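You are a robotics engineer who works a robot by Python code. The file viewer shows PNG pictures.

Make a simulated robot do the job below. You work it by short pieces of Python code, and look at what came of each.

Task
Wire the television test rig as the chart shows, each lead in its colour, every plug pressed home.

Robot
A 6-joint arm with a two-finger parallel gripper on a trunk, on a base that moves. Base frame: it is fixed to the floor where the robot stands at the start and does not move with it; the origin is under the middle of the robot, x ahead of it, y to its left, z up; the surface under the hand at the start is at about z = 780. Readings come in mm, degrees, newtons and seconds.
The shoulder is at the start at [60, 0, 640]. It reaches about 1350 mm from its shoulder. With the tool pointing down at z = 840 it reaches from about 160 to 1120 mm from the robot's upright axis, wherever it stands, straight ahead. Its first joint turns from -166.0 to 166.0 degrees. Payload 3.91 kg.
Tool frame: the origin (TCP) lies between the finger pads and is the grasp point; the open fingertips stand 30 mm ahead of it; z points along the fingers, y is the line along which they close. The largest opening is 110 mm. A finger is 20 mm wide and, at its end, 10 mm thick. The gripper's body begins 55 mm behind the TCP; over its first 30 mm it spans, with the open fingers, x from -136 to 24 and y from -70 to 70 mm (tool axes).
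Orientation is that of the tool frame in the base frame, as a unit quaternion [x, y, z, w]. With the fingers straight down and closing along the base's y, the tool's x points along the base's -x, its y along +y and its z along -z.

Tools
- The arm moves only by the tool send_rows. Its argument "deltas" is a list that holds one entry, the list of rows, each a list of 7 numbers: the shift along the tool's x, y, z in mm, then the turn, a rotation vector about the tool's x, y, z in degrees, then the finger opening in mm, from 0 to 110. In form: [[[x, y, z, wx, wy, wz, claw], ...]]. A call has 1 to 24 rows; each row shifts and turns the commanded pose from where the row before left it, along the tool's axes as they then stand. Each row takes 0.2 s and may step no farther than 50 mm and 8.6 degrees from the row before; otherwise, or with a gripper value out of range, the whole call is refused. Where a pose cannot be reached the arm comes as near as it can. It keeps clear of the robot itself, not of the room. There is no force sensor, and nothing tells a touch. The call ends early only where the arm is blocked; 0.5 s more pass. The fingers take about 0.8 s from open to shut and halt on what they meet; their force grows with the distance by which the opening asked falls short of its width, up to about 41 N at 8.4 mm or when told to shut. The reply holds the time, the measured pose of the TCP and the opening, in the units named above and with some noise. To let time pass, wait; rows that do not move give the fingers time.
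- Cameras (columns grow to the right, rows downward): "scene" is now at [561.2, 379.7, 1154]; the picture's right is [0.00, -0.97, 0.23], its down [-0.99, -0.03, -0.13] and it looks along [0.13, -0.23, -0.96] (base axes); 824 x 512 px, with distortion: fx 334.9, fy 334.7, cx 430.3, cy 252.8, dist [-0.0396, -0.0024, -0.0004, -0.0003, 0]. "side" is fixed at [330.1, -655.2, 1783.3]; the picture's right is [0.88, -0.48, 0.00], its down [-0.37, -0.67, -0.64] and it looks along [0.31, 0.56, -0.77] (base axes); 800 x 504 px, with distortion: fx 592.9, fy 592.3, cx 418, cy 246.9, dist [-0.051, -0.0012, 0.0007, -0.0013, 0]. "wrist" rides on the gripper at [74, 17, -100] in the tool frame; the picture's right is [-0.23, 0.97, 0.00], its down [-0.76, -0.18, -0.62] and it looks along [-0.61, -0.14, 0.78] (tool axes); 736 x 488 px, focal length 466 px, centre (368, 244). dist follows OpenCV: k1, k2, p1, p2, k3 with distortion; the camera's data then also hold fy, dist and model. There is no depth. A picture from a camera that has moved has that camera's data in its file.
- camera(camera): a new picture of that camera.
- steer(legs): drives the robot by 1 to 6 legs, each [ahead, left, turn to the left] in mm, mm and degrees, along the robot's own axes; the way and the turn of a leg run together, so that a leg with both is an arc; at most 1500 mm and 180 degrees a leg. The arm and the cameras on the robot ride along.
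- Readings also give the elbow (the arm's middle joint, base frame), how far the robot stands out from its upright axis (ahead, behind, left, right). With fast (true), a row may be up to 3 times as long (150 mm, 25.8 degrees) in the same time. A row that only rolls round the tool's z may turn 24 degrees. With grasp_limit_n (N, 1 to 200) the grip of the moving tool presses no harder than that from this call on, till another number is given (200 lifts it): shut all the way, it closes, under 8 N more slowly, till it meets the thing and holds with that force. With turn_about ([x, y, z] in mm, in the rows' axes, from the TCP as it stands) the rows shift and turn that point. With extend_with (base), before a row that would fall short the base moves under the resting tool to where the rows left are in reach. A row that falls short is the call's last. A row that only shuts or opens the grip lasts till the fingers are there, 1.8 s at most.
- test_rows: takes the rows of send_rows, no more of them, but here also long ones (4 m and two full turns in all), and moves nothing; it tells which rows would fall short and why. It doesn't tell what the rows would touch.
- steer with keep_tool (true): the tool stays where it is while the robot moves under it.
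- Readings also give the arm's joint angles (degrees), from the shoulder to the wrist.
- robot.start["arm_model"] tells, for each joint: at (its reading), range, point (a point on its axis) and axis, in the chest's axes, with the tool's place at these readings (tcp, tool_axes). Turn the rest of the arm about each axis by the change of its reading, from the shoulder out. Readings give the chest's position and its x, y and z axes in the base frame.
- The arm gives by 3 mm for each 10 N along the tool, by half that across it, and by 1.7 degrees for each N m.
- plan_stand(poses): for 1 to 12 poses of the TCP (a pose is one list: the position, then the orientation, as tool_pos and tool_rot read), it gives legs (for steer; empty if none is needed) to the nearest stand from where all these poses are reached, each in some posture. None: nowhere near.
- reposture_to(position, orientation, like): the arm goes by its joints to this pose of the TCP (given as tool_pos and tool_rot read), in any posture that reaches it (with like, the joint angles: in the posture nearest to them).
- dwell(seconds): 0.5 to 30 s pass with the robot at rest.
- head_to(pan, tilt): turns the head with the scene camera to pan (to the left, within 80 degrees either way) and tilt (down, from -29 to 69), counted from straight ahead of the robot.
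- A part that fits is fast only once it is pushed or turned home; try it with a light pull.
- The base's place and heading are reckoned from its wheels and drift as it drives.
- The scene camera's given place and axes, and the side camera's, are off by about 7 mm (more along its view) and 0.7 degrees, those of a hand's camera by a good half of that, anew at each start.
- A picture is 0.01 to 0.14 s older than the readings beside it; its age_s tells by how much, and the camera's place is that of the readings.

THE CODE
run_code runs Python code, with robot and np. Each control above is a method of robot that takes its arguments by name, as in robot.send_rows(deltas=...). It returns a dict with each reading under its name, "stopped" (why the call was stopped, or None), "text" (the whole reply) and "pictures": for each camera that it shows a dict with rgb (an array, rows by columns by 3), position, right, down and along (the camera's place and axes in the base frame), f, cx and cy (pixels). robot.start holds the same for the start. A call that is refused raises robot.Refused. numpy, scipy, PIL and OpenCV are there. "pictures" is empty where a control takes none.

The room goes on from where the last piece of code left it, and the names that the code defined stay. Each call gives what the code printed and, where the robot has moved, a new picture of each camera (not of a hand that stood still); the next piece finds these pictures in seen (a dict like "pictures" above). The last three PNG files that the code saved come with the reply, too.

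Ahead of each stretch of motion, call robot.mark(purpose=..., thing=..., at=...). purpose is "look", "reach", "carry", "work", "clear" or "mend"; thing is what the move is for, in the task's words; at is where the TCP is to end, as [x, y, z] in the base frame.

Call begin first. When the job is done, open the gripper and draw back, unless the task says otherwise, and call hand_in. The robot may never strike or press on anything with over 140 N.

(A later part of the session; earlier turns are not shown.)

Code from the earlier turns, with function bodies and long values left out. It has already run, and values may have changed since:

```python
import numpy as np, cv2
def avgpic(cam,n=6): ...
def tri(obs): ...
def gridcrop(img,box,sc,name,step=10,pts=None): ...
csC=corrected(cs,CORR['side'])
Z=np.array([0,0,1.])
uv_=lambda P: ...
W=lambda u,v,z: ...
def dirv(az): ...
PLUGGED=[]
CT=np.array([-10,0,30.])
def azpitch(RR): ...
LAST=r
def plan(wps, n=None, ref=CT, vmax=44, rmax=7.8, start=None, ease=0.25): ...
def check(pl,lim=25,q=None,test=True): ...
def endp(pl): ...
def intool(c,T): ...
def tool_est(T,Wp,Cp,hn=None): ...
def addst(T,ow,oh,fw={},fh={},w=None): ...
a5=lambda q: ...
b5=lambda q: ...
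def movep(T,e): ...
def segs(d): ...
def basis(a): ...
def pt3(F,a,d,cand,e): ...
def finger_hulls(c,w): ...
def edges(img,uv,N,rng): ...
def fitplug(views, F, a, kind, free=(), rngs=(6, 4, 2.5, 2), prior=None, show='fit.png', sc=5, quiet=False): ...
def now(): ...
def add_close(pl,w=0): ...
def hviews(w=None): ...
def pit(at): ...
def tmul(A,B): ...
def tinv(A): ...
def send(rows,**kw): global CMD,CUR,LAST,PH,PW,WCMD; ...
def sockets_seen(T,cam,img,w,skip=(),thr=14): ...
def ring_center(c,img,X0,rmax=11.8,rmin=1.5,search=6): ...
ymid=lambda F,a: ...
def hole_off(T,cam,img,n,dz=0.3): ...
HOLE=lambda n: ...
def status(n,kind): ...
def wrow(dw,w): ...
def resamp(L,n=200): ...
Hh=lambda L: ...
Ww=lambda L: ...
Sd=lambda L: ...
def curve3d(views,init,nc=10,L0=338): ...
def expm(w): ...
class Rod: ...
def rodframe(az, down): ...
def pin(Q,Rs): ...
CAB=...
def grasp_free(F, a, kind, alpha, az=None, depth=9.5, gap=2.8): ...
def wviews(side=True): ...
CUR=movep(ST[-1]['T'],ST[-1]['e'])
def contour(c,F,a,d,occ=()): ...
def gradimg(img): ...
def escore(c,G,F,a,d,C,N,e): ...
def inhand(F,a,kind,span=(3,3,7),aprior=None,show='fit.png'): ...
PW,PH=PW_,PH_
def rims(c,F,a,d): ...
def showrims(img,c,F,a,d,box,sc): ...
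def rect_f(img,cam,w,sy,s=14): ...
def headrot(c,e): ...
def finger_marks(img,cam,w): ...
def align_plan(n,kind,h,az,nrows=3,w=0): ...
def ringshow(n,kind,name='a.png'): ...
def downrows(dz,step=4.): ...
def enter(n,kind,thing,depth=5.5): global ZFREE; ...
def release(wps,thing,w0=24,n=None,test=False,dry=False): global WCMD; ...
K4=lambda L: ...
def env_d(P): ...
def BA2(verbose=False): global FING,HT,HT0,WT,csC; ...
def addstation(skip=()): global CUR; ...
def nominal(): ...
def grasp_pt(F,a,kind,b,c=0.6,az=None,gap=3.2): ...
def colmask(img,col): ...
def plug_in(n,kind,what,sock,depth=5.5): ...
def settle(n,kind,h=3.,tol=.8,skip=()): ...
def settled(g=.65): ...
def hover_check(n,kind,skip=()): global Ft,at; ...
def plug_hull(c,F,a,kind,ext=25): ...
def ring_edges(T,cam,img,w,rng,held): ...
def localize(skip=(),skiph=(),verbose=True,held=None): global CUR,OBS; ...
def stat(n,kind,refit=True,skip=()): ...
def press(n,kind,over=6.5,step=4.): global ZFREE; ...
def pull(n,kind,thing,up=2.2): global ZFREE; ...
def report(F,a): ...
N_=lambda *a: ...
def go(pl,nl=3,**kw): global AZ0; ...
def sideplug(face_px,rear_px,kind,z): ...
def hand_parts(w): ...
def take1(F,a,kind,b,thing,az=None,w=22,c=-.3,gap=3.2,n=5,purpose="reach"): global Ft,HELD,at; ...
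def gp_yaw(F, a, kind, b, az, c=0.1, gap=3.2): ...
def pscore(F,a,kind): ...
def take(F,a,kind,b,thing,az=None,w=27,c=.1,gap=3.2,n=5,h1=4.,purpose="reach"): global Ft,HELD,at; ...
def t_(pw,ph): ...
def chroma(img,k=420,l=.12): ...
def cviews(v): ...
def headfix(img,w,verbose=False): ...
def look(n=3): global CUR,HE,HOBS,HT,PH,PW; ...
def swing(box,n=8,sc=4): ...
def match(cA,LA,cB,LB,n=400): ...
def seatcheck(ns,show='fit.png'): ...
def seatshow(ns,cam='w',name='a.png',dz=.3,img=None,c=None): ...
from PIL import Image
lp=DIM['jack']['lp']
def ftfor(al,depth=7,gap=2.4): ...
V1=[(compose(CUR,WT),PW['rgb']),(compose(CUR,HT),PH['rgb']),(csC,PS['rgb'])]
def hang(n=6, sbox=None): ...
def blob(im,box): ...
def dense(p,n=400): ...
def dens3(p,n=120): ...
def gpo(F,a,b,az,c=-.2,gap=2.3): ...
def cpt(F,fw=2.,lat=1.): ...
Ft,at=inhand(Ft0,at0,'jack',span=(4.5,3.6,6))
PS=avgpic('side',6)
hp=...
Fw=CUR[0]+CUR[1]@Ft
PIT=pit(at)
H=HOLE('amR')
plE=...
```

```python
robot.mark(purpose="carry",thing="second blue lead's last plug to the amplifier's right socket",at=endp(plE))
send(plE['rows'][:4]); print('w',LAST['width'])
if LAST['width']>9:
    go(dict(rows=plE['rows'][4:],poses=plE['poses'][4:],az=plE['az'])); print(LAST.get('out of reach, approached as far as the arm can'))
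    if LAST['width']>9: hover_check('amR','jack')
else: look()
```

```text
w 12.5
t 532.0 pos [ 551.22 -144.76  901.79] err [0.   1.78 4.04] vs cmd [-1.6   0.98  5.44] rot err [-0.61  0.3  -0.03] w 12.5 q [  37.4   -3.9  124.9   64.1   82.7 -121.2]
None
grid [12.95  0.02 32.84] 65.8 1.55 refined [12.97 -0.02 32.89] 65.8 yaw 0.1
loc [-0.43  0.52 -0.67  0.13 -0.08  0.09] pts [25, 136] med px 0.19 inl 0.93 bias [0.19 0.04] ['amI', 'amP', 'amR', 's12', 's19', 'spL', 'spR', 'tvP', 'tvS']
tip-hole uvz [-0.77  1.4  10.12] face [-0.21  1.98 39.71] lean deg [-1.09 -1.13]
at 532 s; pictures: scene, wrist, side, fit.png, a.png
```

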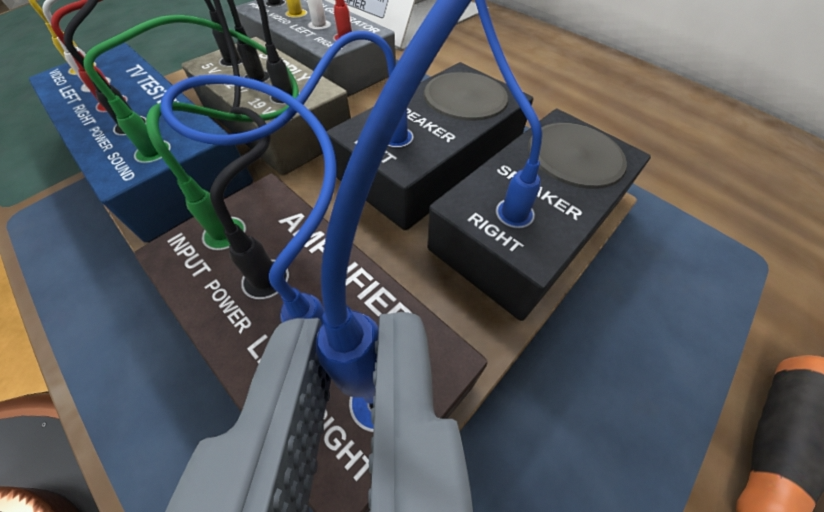

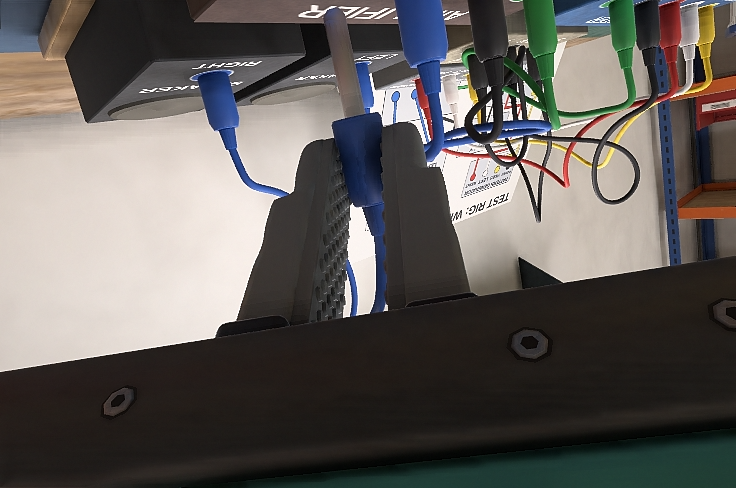

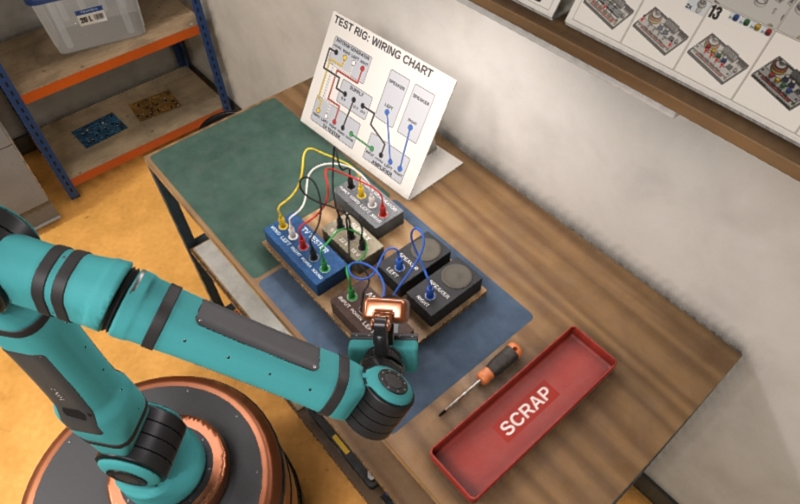

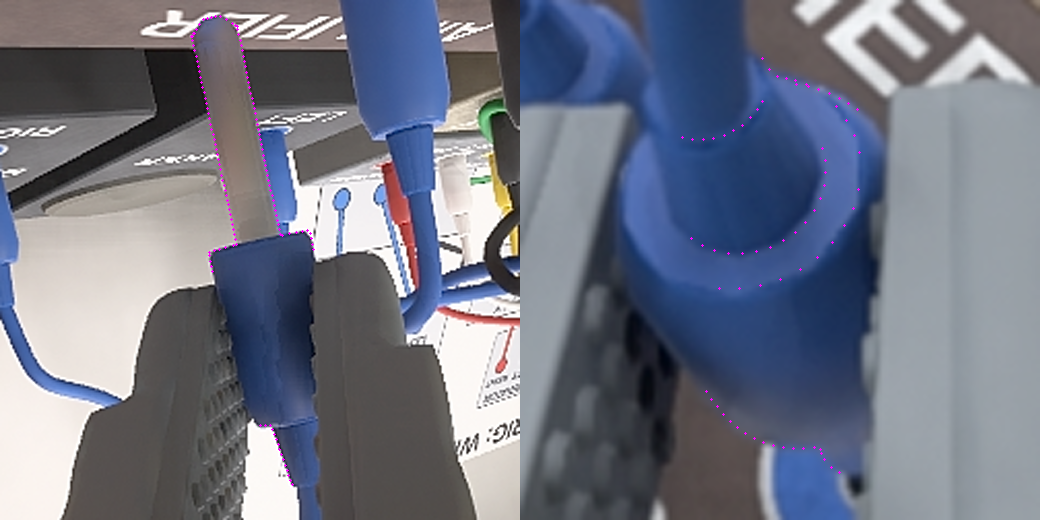

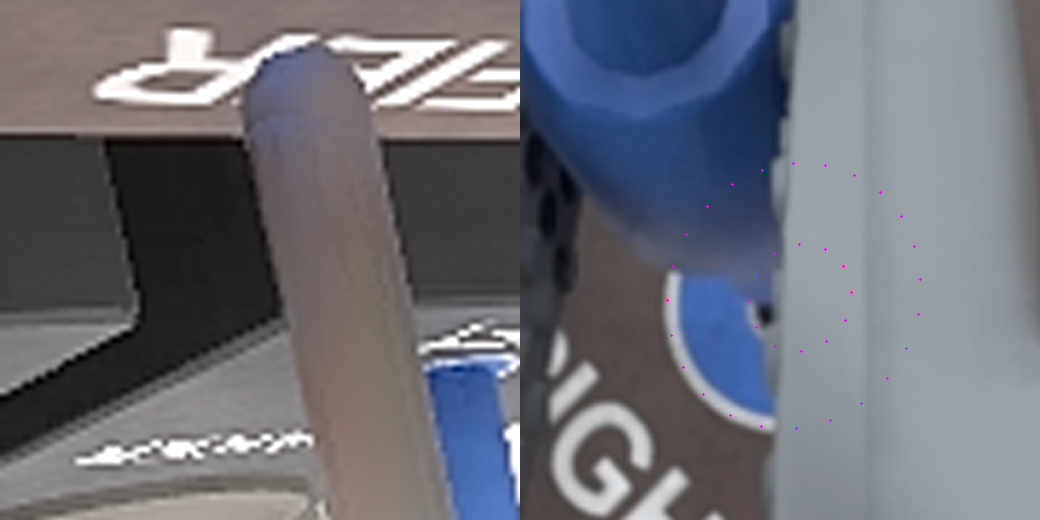

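```python
er=status('amR','jack'); tipt=Ft+at*lp
pl=plan([(CUR[0]+CUR[1]@tipt-np.array([er[0]*.9,er[1]*1.1,er[2]-3.8]),240,pit(at),0)],ref=tipt,n=2,start=now())
go(pl); localize(skip=['amR'],verbose=False)
ok=plug_in('amR','jack','blue',"the amplifier's right socket",depth=8)
```

```text
tip-hole uvz [-0.77  1.4  10.12] face [-0.21  1.98 39.71] lean deg [-1.09 -1.13]
t 533.5 pos [ 550.99 -145.56  894.15] err [-0.    1.32  0.01] vs cmd [-2.06  2.76  4.8 ] rot err [ 0.25 -0.16 -0.12] w 12.5 q [  37.9   -3.1  125.8   65.8   83.3 -123. ]
tip-hole uvz [0.09 1.94 2.88] face [-0.05  1.73 32.48] lean deg [0.27 0.42]
tip-hole uvz [0.06 1.77 3.67] face [-0.06  1.56 33.26] lean deg [0.23 0.4 ]
tip-hole uvz [-0.53 -0.75  2.4 ] face [-0.68 -0.98 32.  ] lean deg [0.29 0.45]
tip-hole uvz [-0.53 -0.75  2.4 ] face [-0.68 -0.98 32.  ] lean deg [0.29 0.45]
  grip shift [-0. -0.  0.] turn 0.0
tip-hole uvz [-0.   -0.04 -8.38] face [-0.13 -0.3  21.22] lean deg [0.25 0.52]
  give -0.4
  grip shift [-0.1  0.1 -0.2] turn -0.3
tip-hole uvz [  0.19   0.17 -29.46] face [-0.22 -0.3   0.13] lean deg [0.79 0.91]
  give 6.6
  grip shift [-0.   0.1 -0.2] turn -0.3
tip-hole uvz [  0.09   0.1  -29.45] face [-0.06 -0.19  0.15] lean deg [0.3  0.55]
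  give -2.1
HOME
at 540 s; pictures: scene, wrist, side, a.png
```

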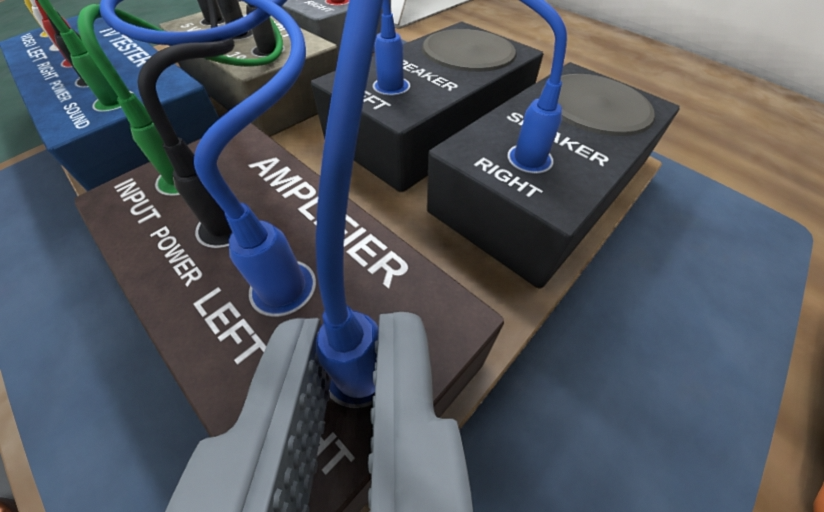

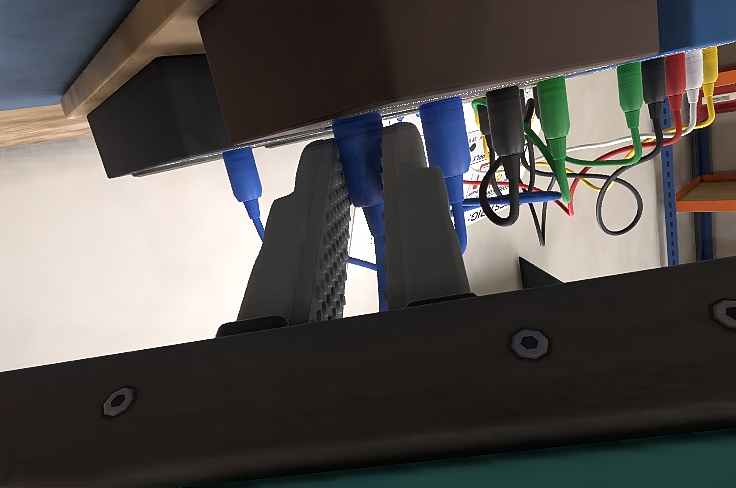

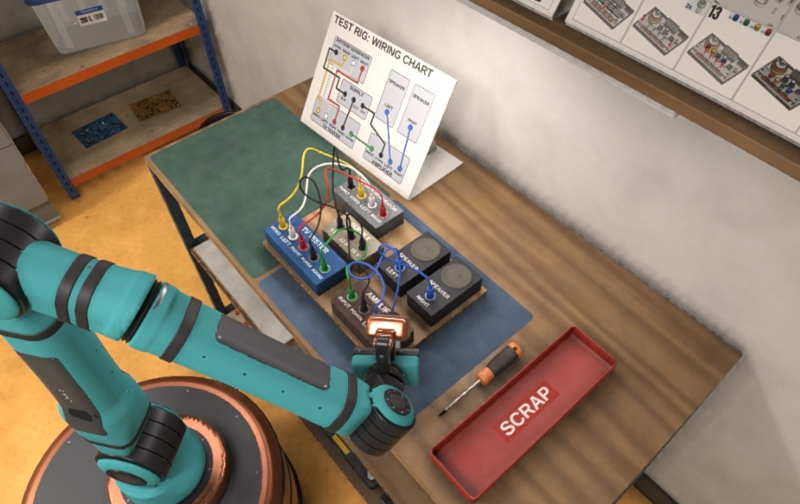

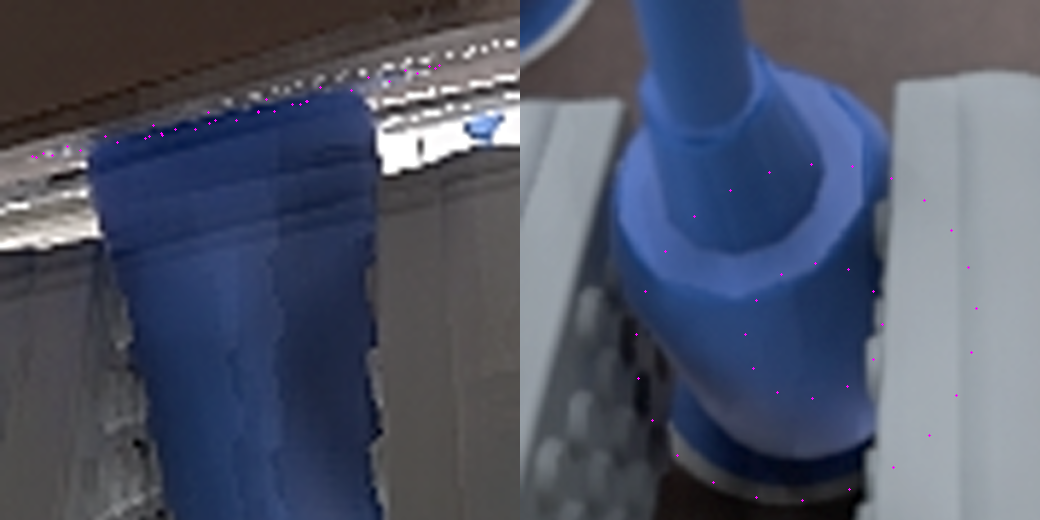

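```python
PLUGGED.append('amR')
PWe=avgpic('wrist',6); gridcrop((255*(PWe['rgb']/255.)**.7).astype(np.uint8),(400,25,736,200),4,'b.png',step=50)
P0=CUR[0]+CUR[1]@CT; az,pt=azpitch(CUR[1]); az%=360; print(az,pt,uv_(P0))
pl=release([(P0+dirv(az)*18+11*Z,az,pt+.3,24),(P0+dirv(az)*42+28*Z,az,pt+2,28),(W(455,-312,935),236,-58,48),(W(425,-335,1000),232,-52,60)],"",n=10,dry=True,w0=23)
robot.mark(purpose="clear",thing="blue lead's plug in the amplifier's right socket",at=endp(pl)); HELD=None; go(pl)
```

```text
239.99757941337558 -66.42118063325742 [ 528.88 -236.15  857.79]
rows 11 max step 27.9 2.9 qmin [  38.   -9.  114.   50.   82. -127.] qmax [  52.   -1.  128.   66.   91. -110.] dq [2. 1. 2. 3. 2. 3.] OK
  near: {('finger', 'plug_amR'): (np.float64(-0.1), 1), ('finger', 'am'): (np.float64(3.9), 0), ('finger', 'plug_amL'): (np.float64(12.3), 0)}
t 542.7 pos [ 466.01 -262.59 1014.28] err [-1.49 -0.77  3.69] vs cmd [-4.47  1.89  5.94] rot err [-0.28  0.23 -0.2 ] w 59.9 q [  51.9   -9.2  113.5   49.7   91.4 -109.7]
at 543 s; pictures: scene, wrist, side, b.png
```

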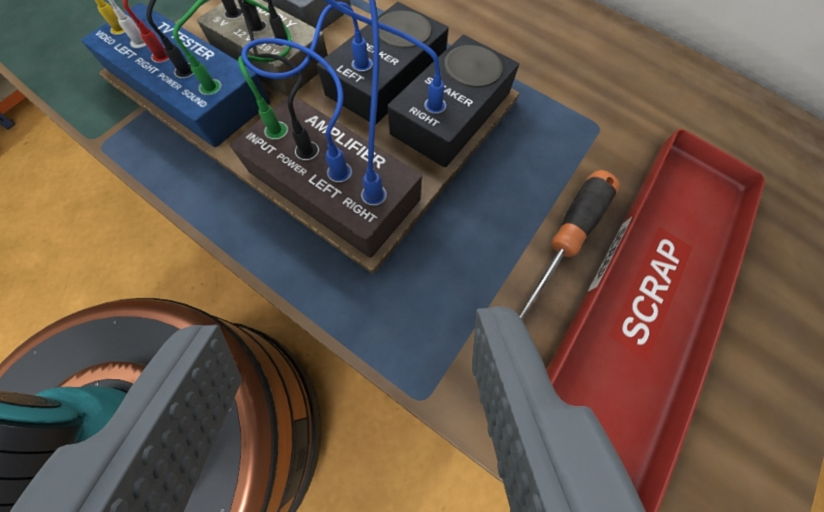

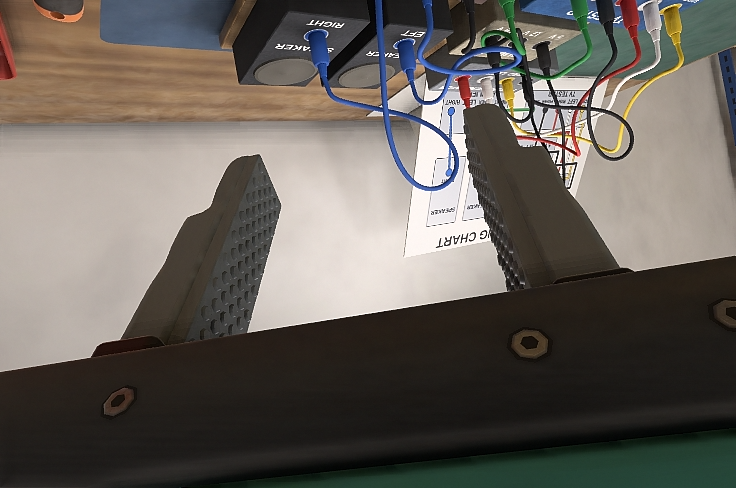

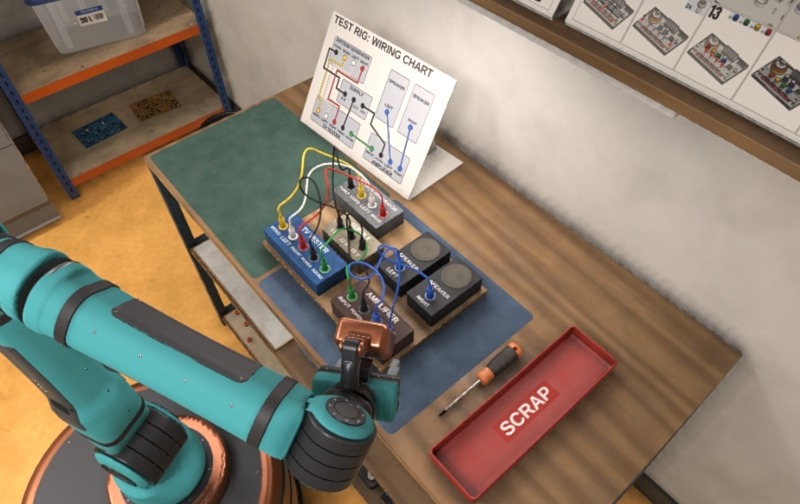

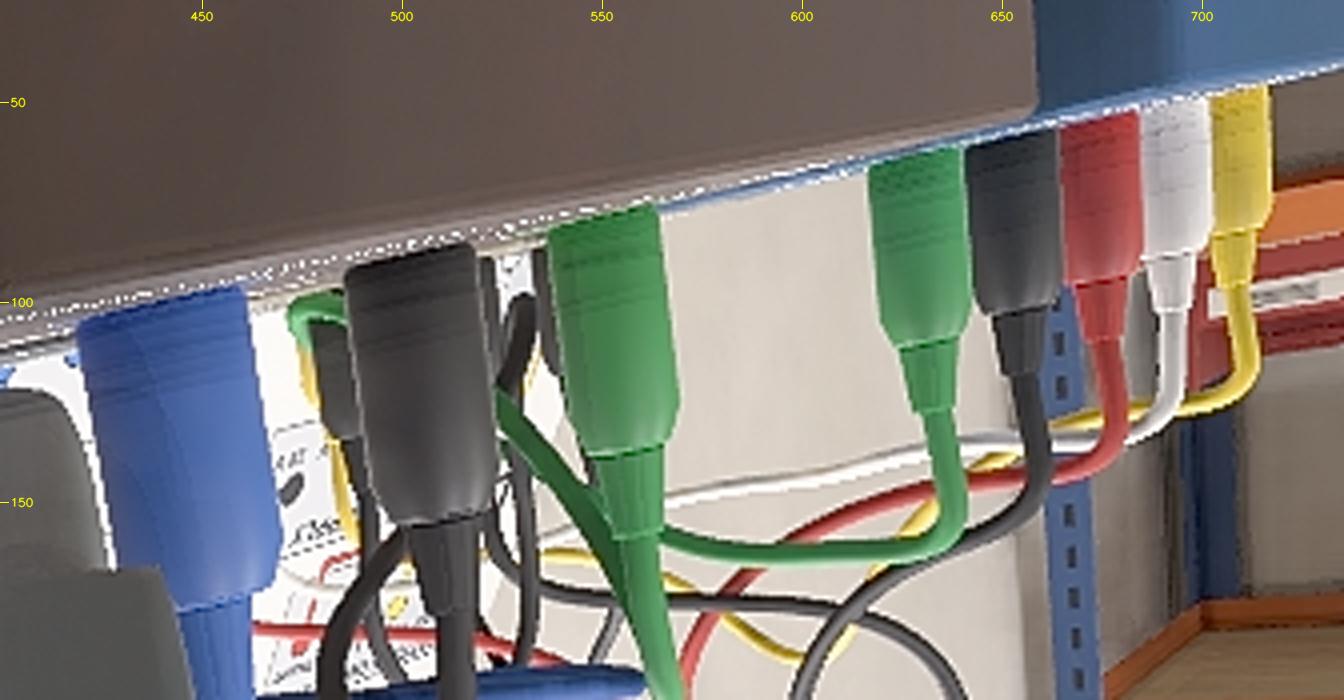

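```python
look(6); localize(); PS=avgpic('side',10)
g=lambda im:(255*(im/255.)**.7).astype(np.uint8)
gridcrop(g(PS['rgb']),(255,135,495,345),5,'a.png',step=50)
gridcrop(g(PS['rgb']),(295,5,465,205),6,'b.png',step=50)
Image.fromarray(gridcrop(g(PW['rgb'])[::-1,::-1],(30,280,450,488),3,None,step=100)).save('c.png')
```

```text
loc [-0.4   0.56  0.1   0.05  0.02  0.05] pts [43] med px 0.06 inl 1.0 bias [0.3] ['amL', 'amR']
at 543 s; pictures: a.png, b.png, c.png
```

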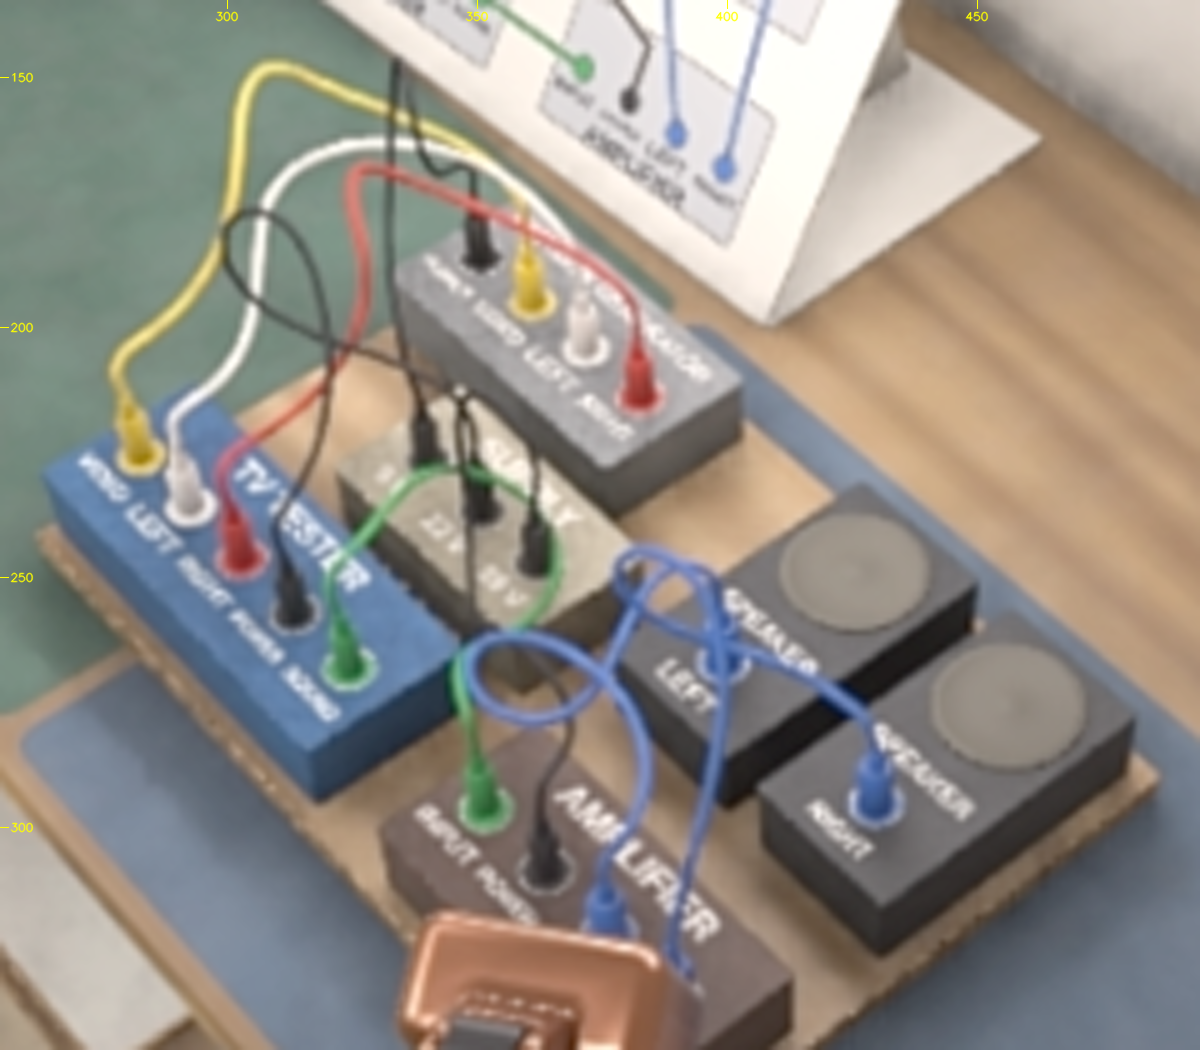

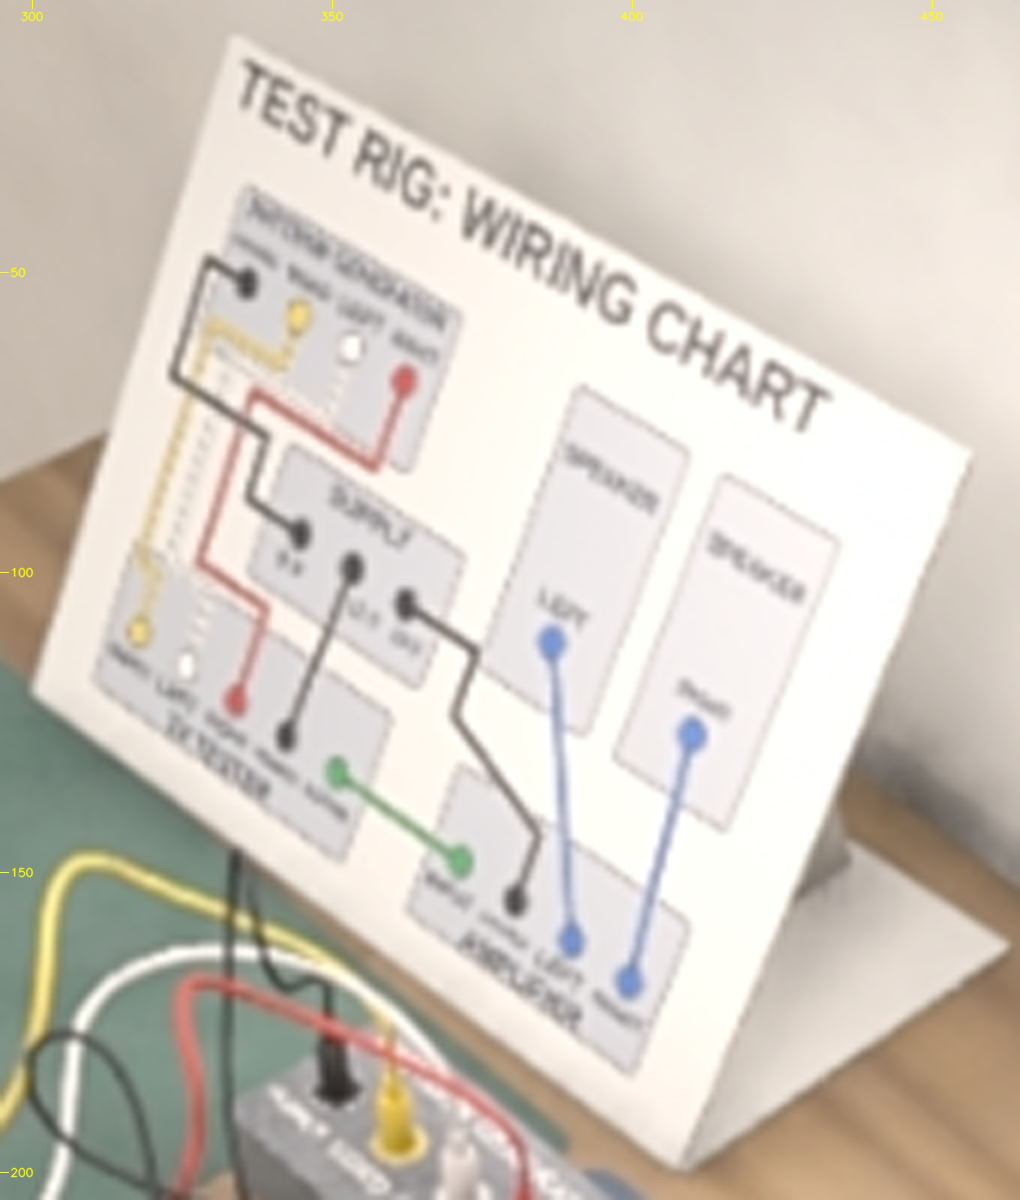

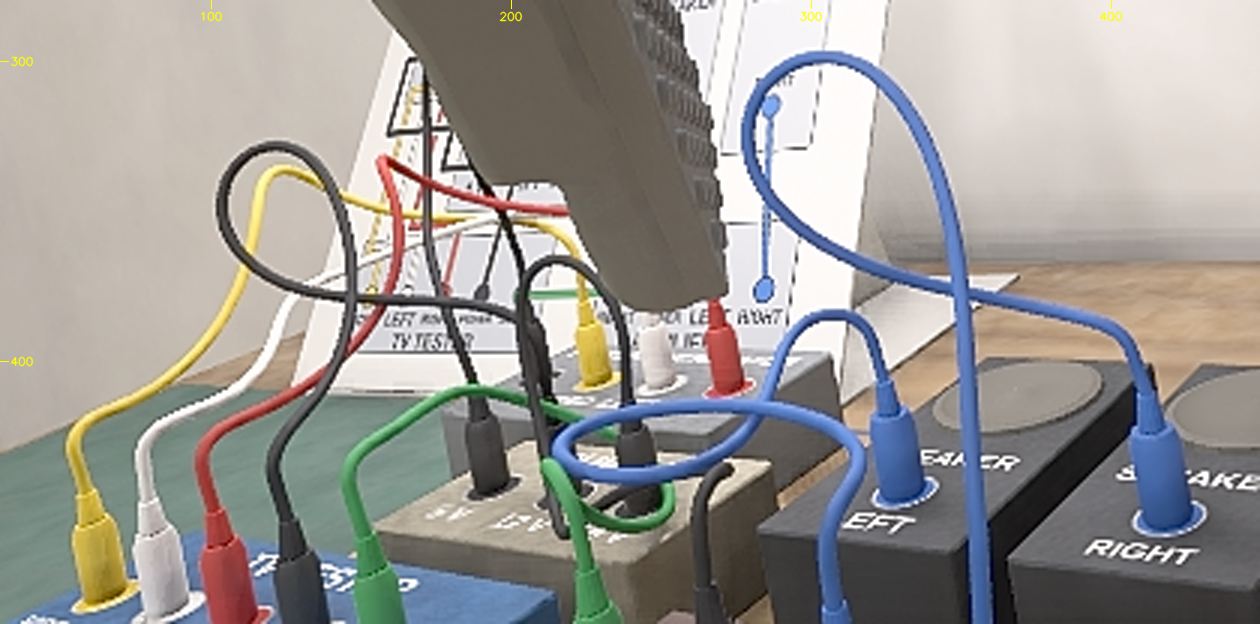

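```python
def strip(ns,**k):
    seatshow(ns,name='t.png',**k); return np.array(Image.open('t.png').resize((320*len(ns),320),Image.LANCZOS))
r1=strip(['pgV','pgL','pgR','s5'],cam='w'); r2=strip(['s19','s12','spL','spR'],cam='w')
r3=np.hstack([strip(['amR','amL'],cam='h'),strip(['pgP','s12'],c=csC,img=PS['rgb'])])
Image.fromarray(np.vstack([r1,r2,r3])).save('a.png')
import os; os.remove('t.png')
print(len(set(PLUGGED)),LAST['width'],uv_(CUR[0]+CUR[1]@CT))
```

```text
18 59.9 [ 423.11 -334.9  1003.61]
at 543 s; pictures: a.png
```

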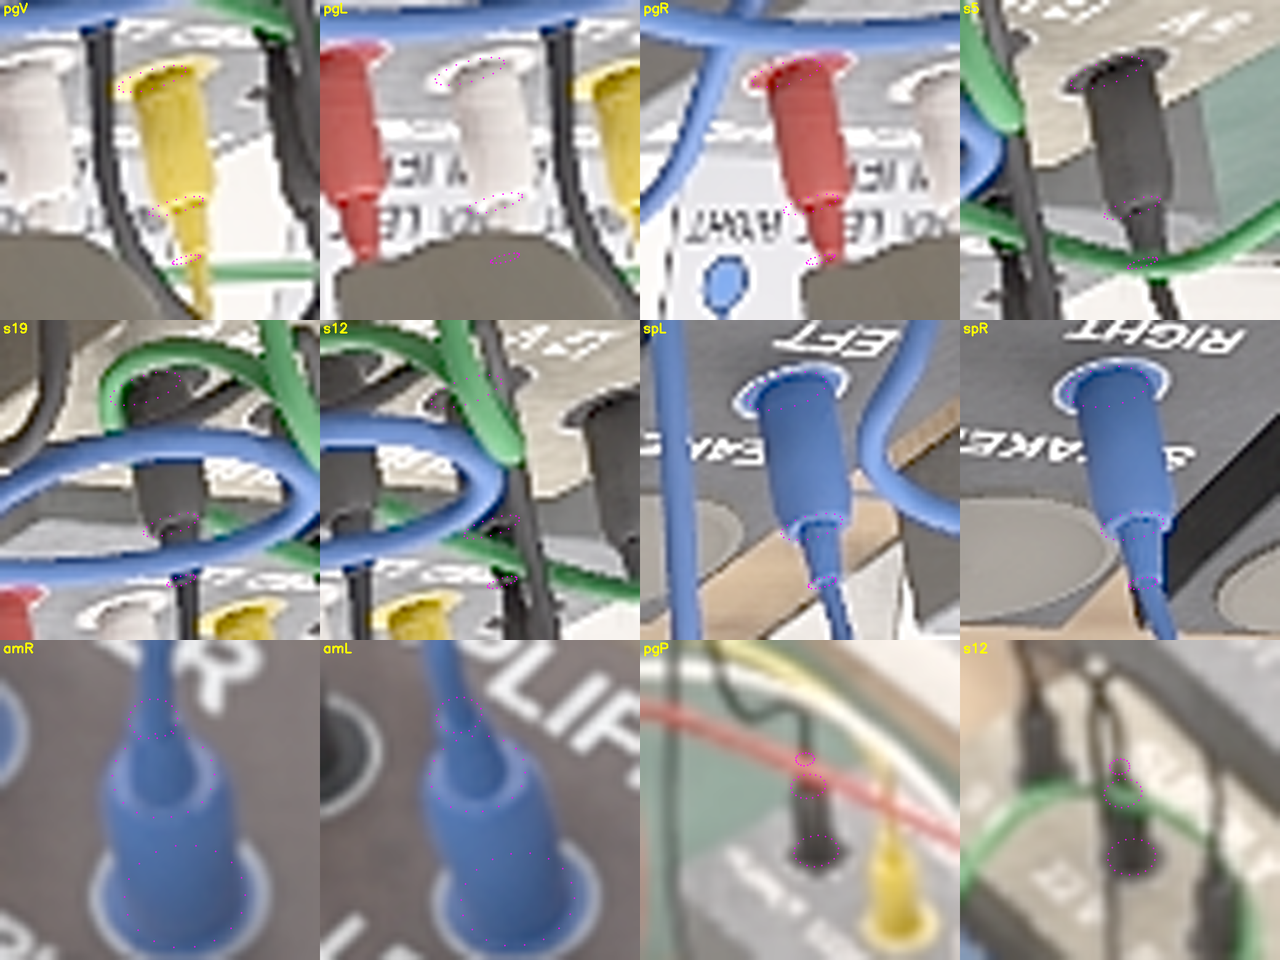

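Request:
hand_in()

```text
Handed in.
```

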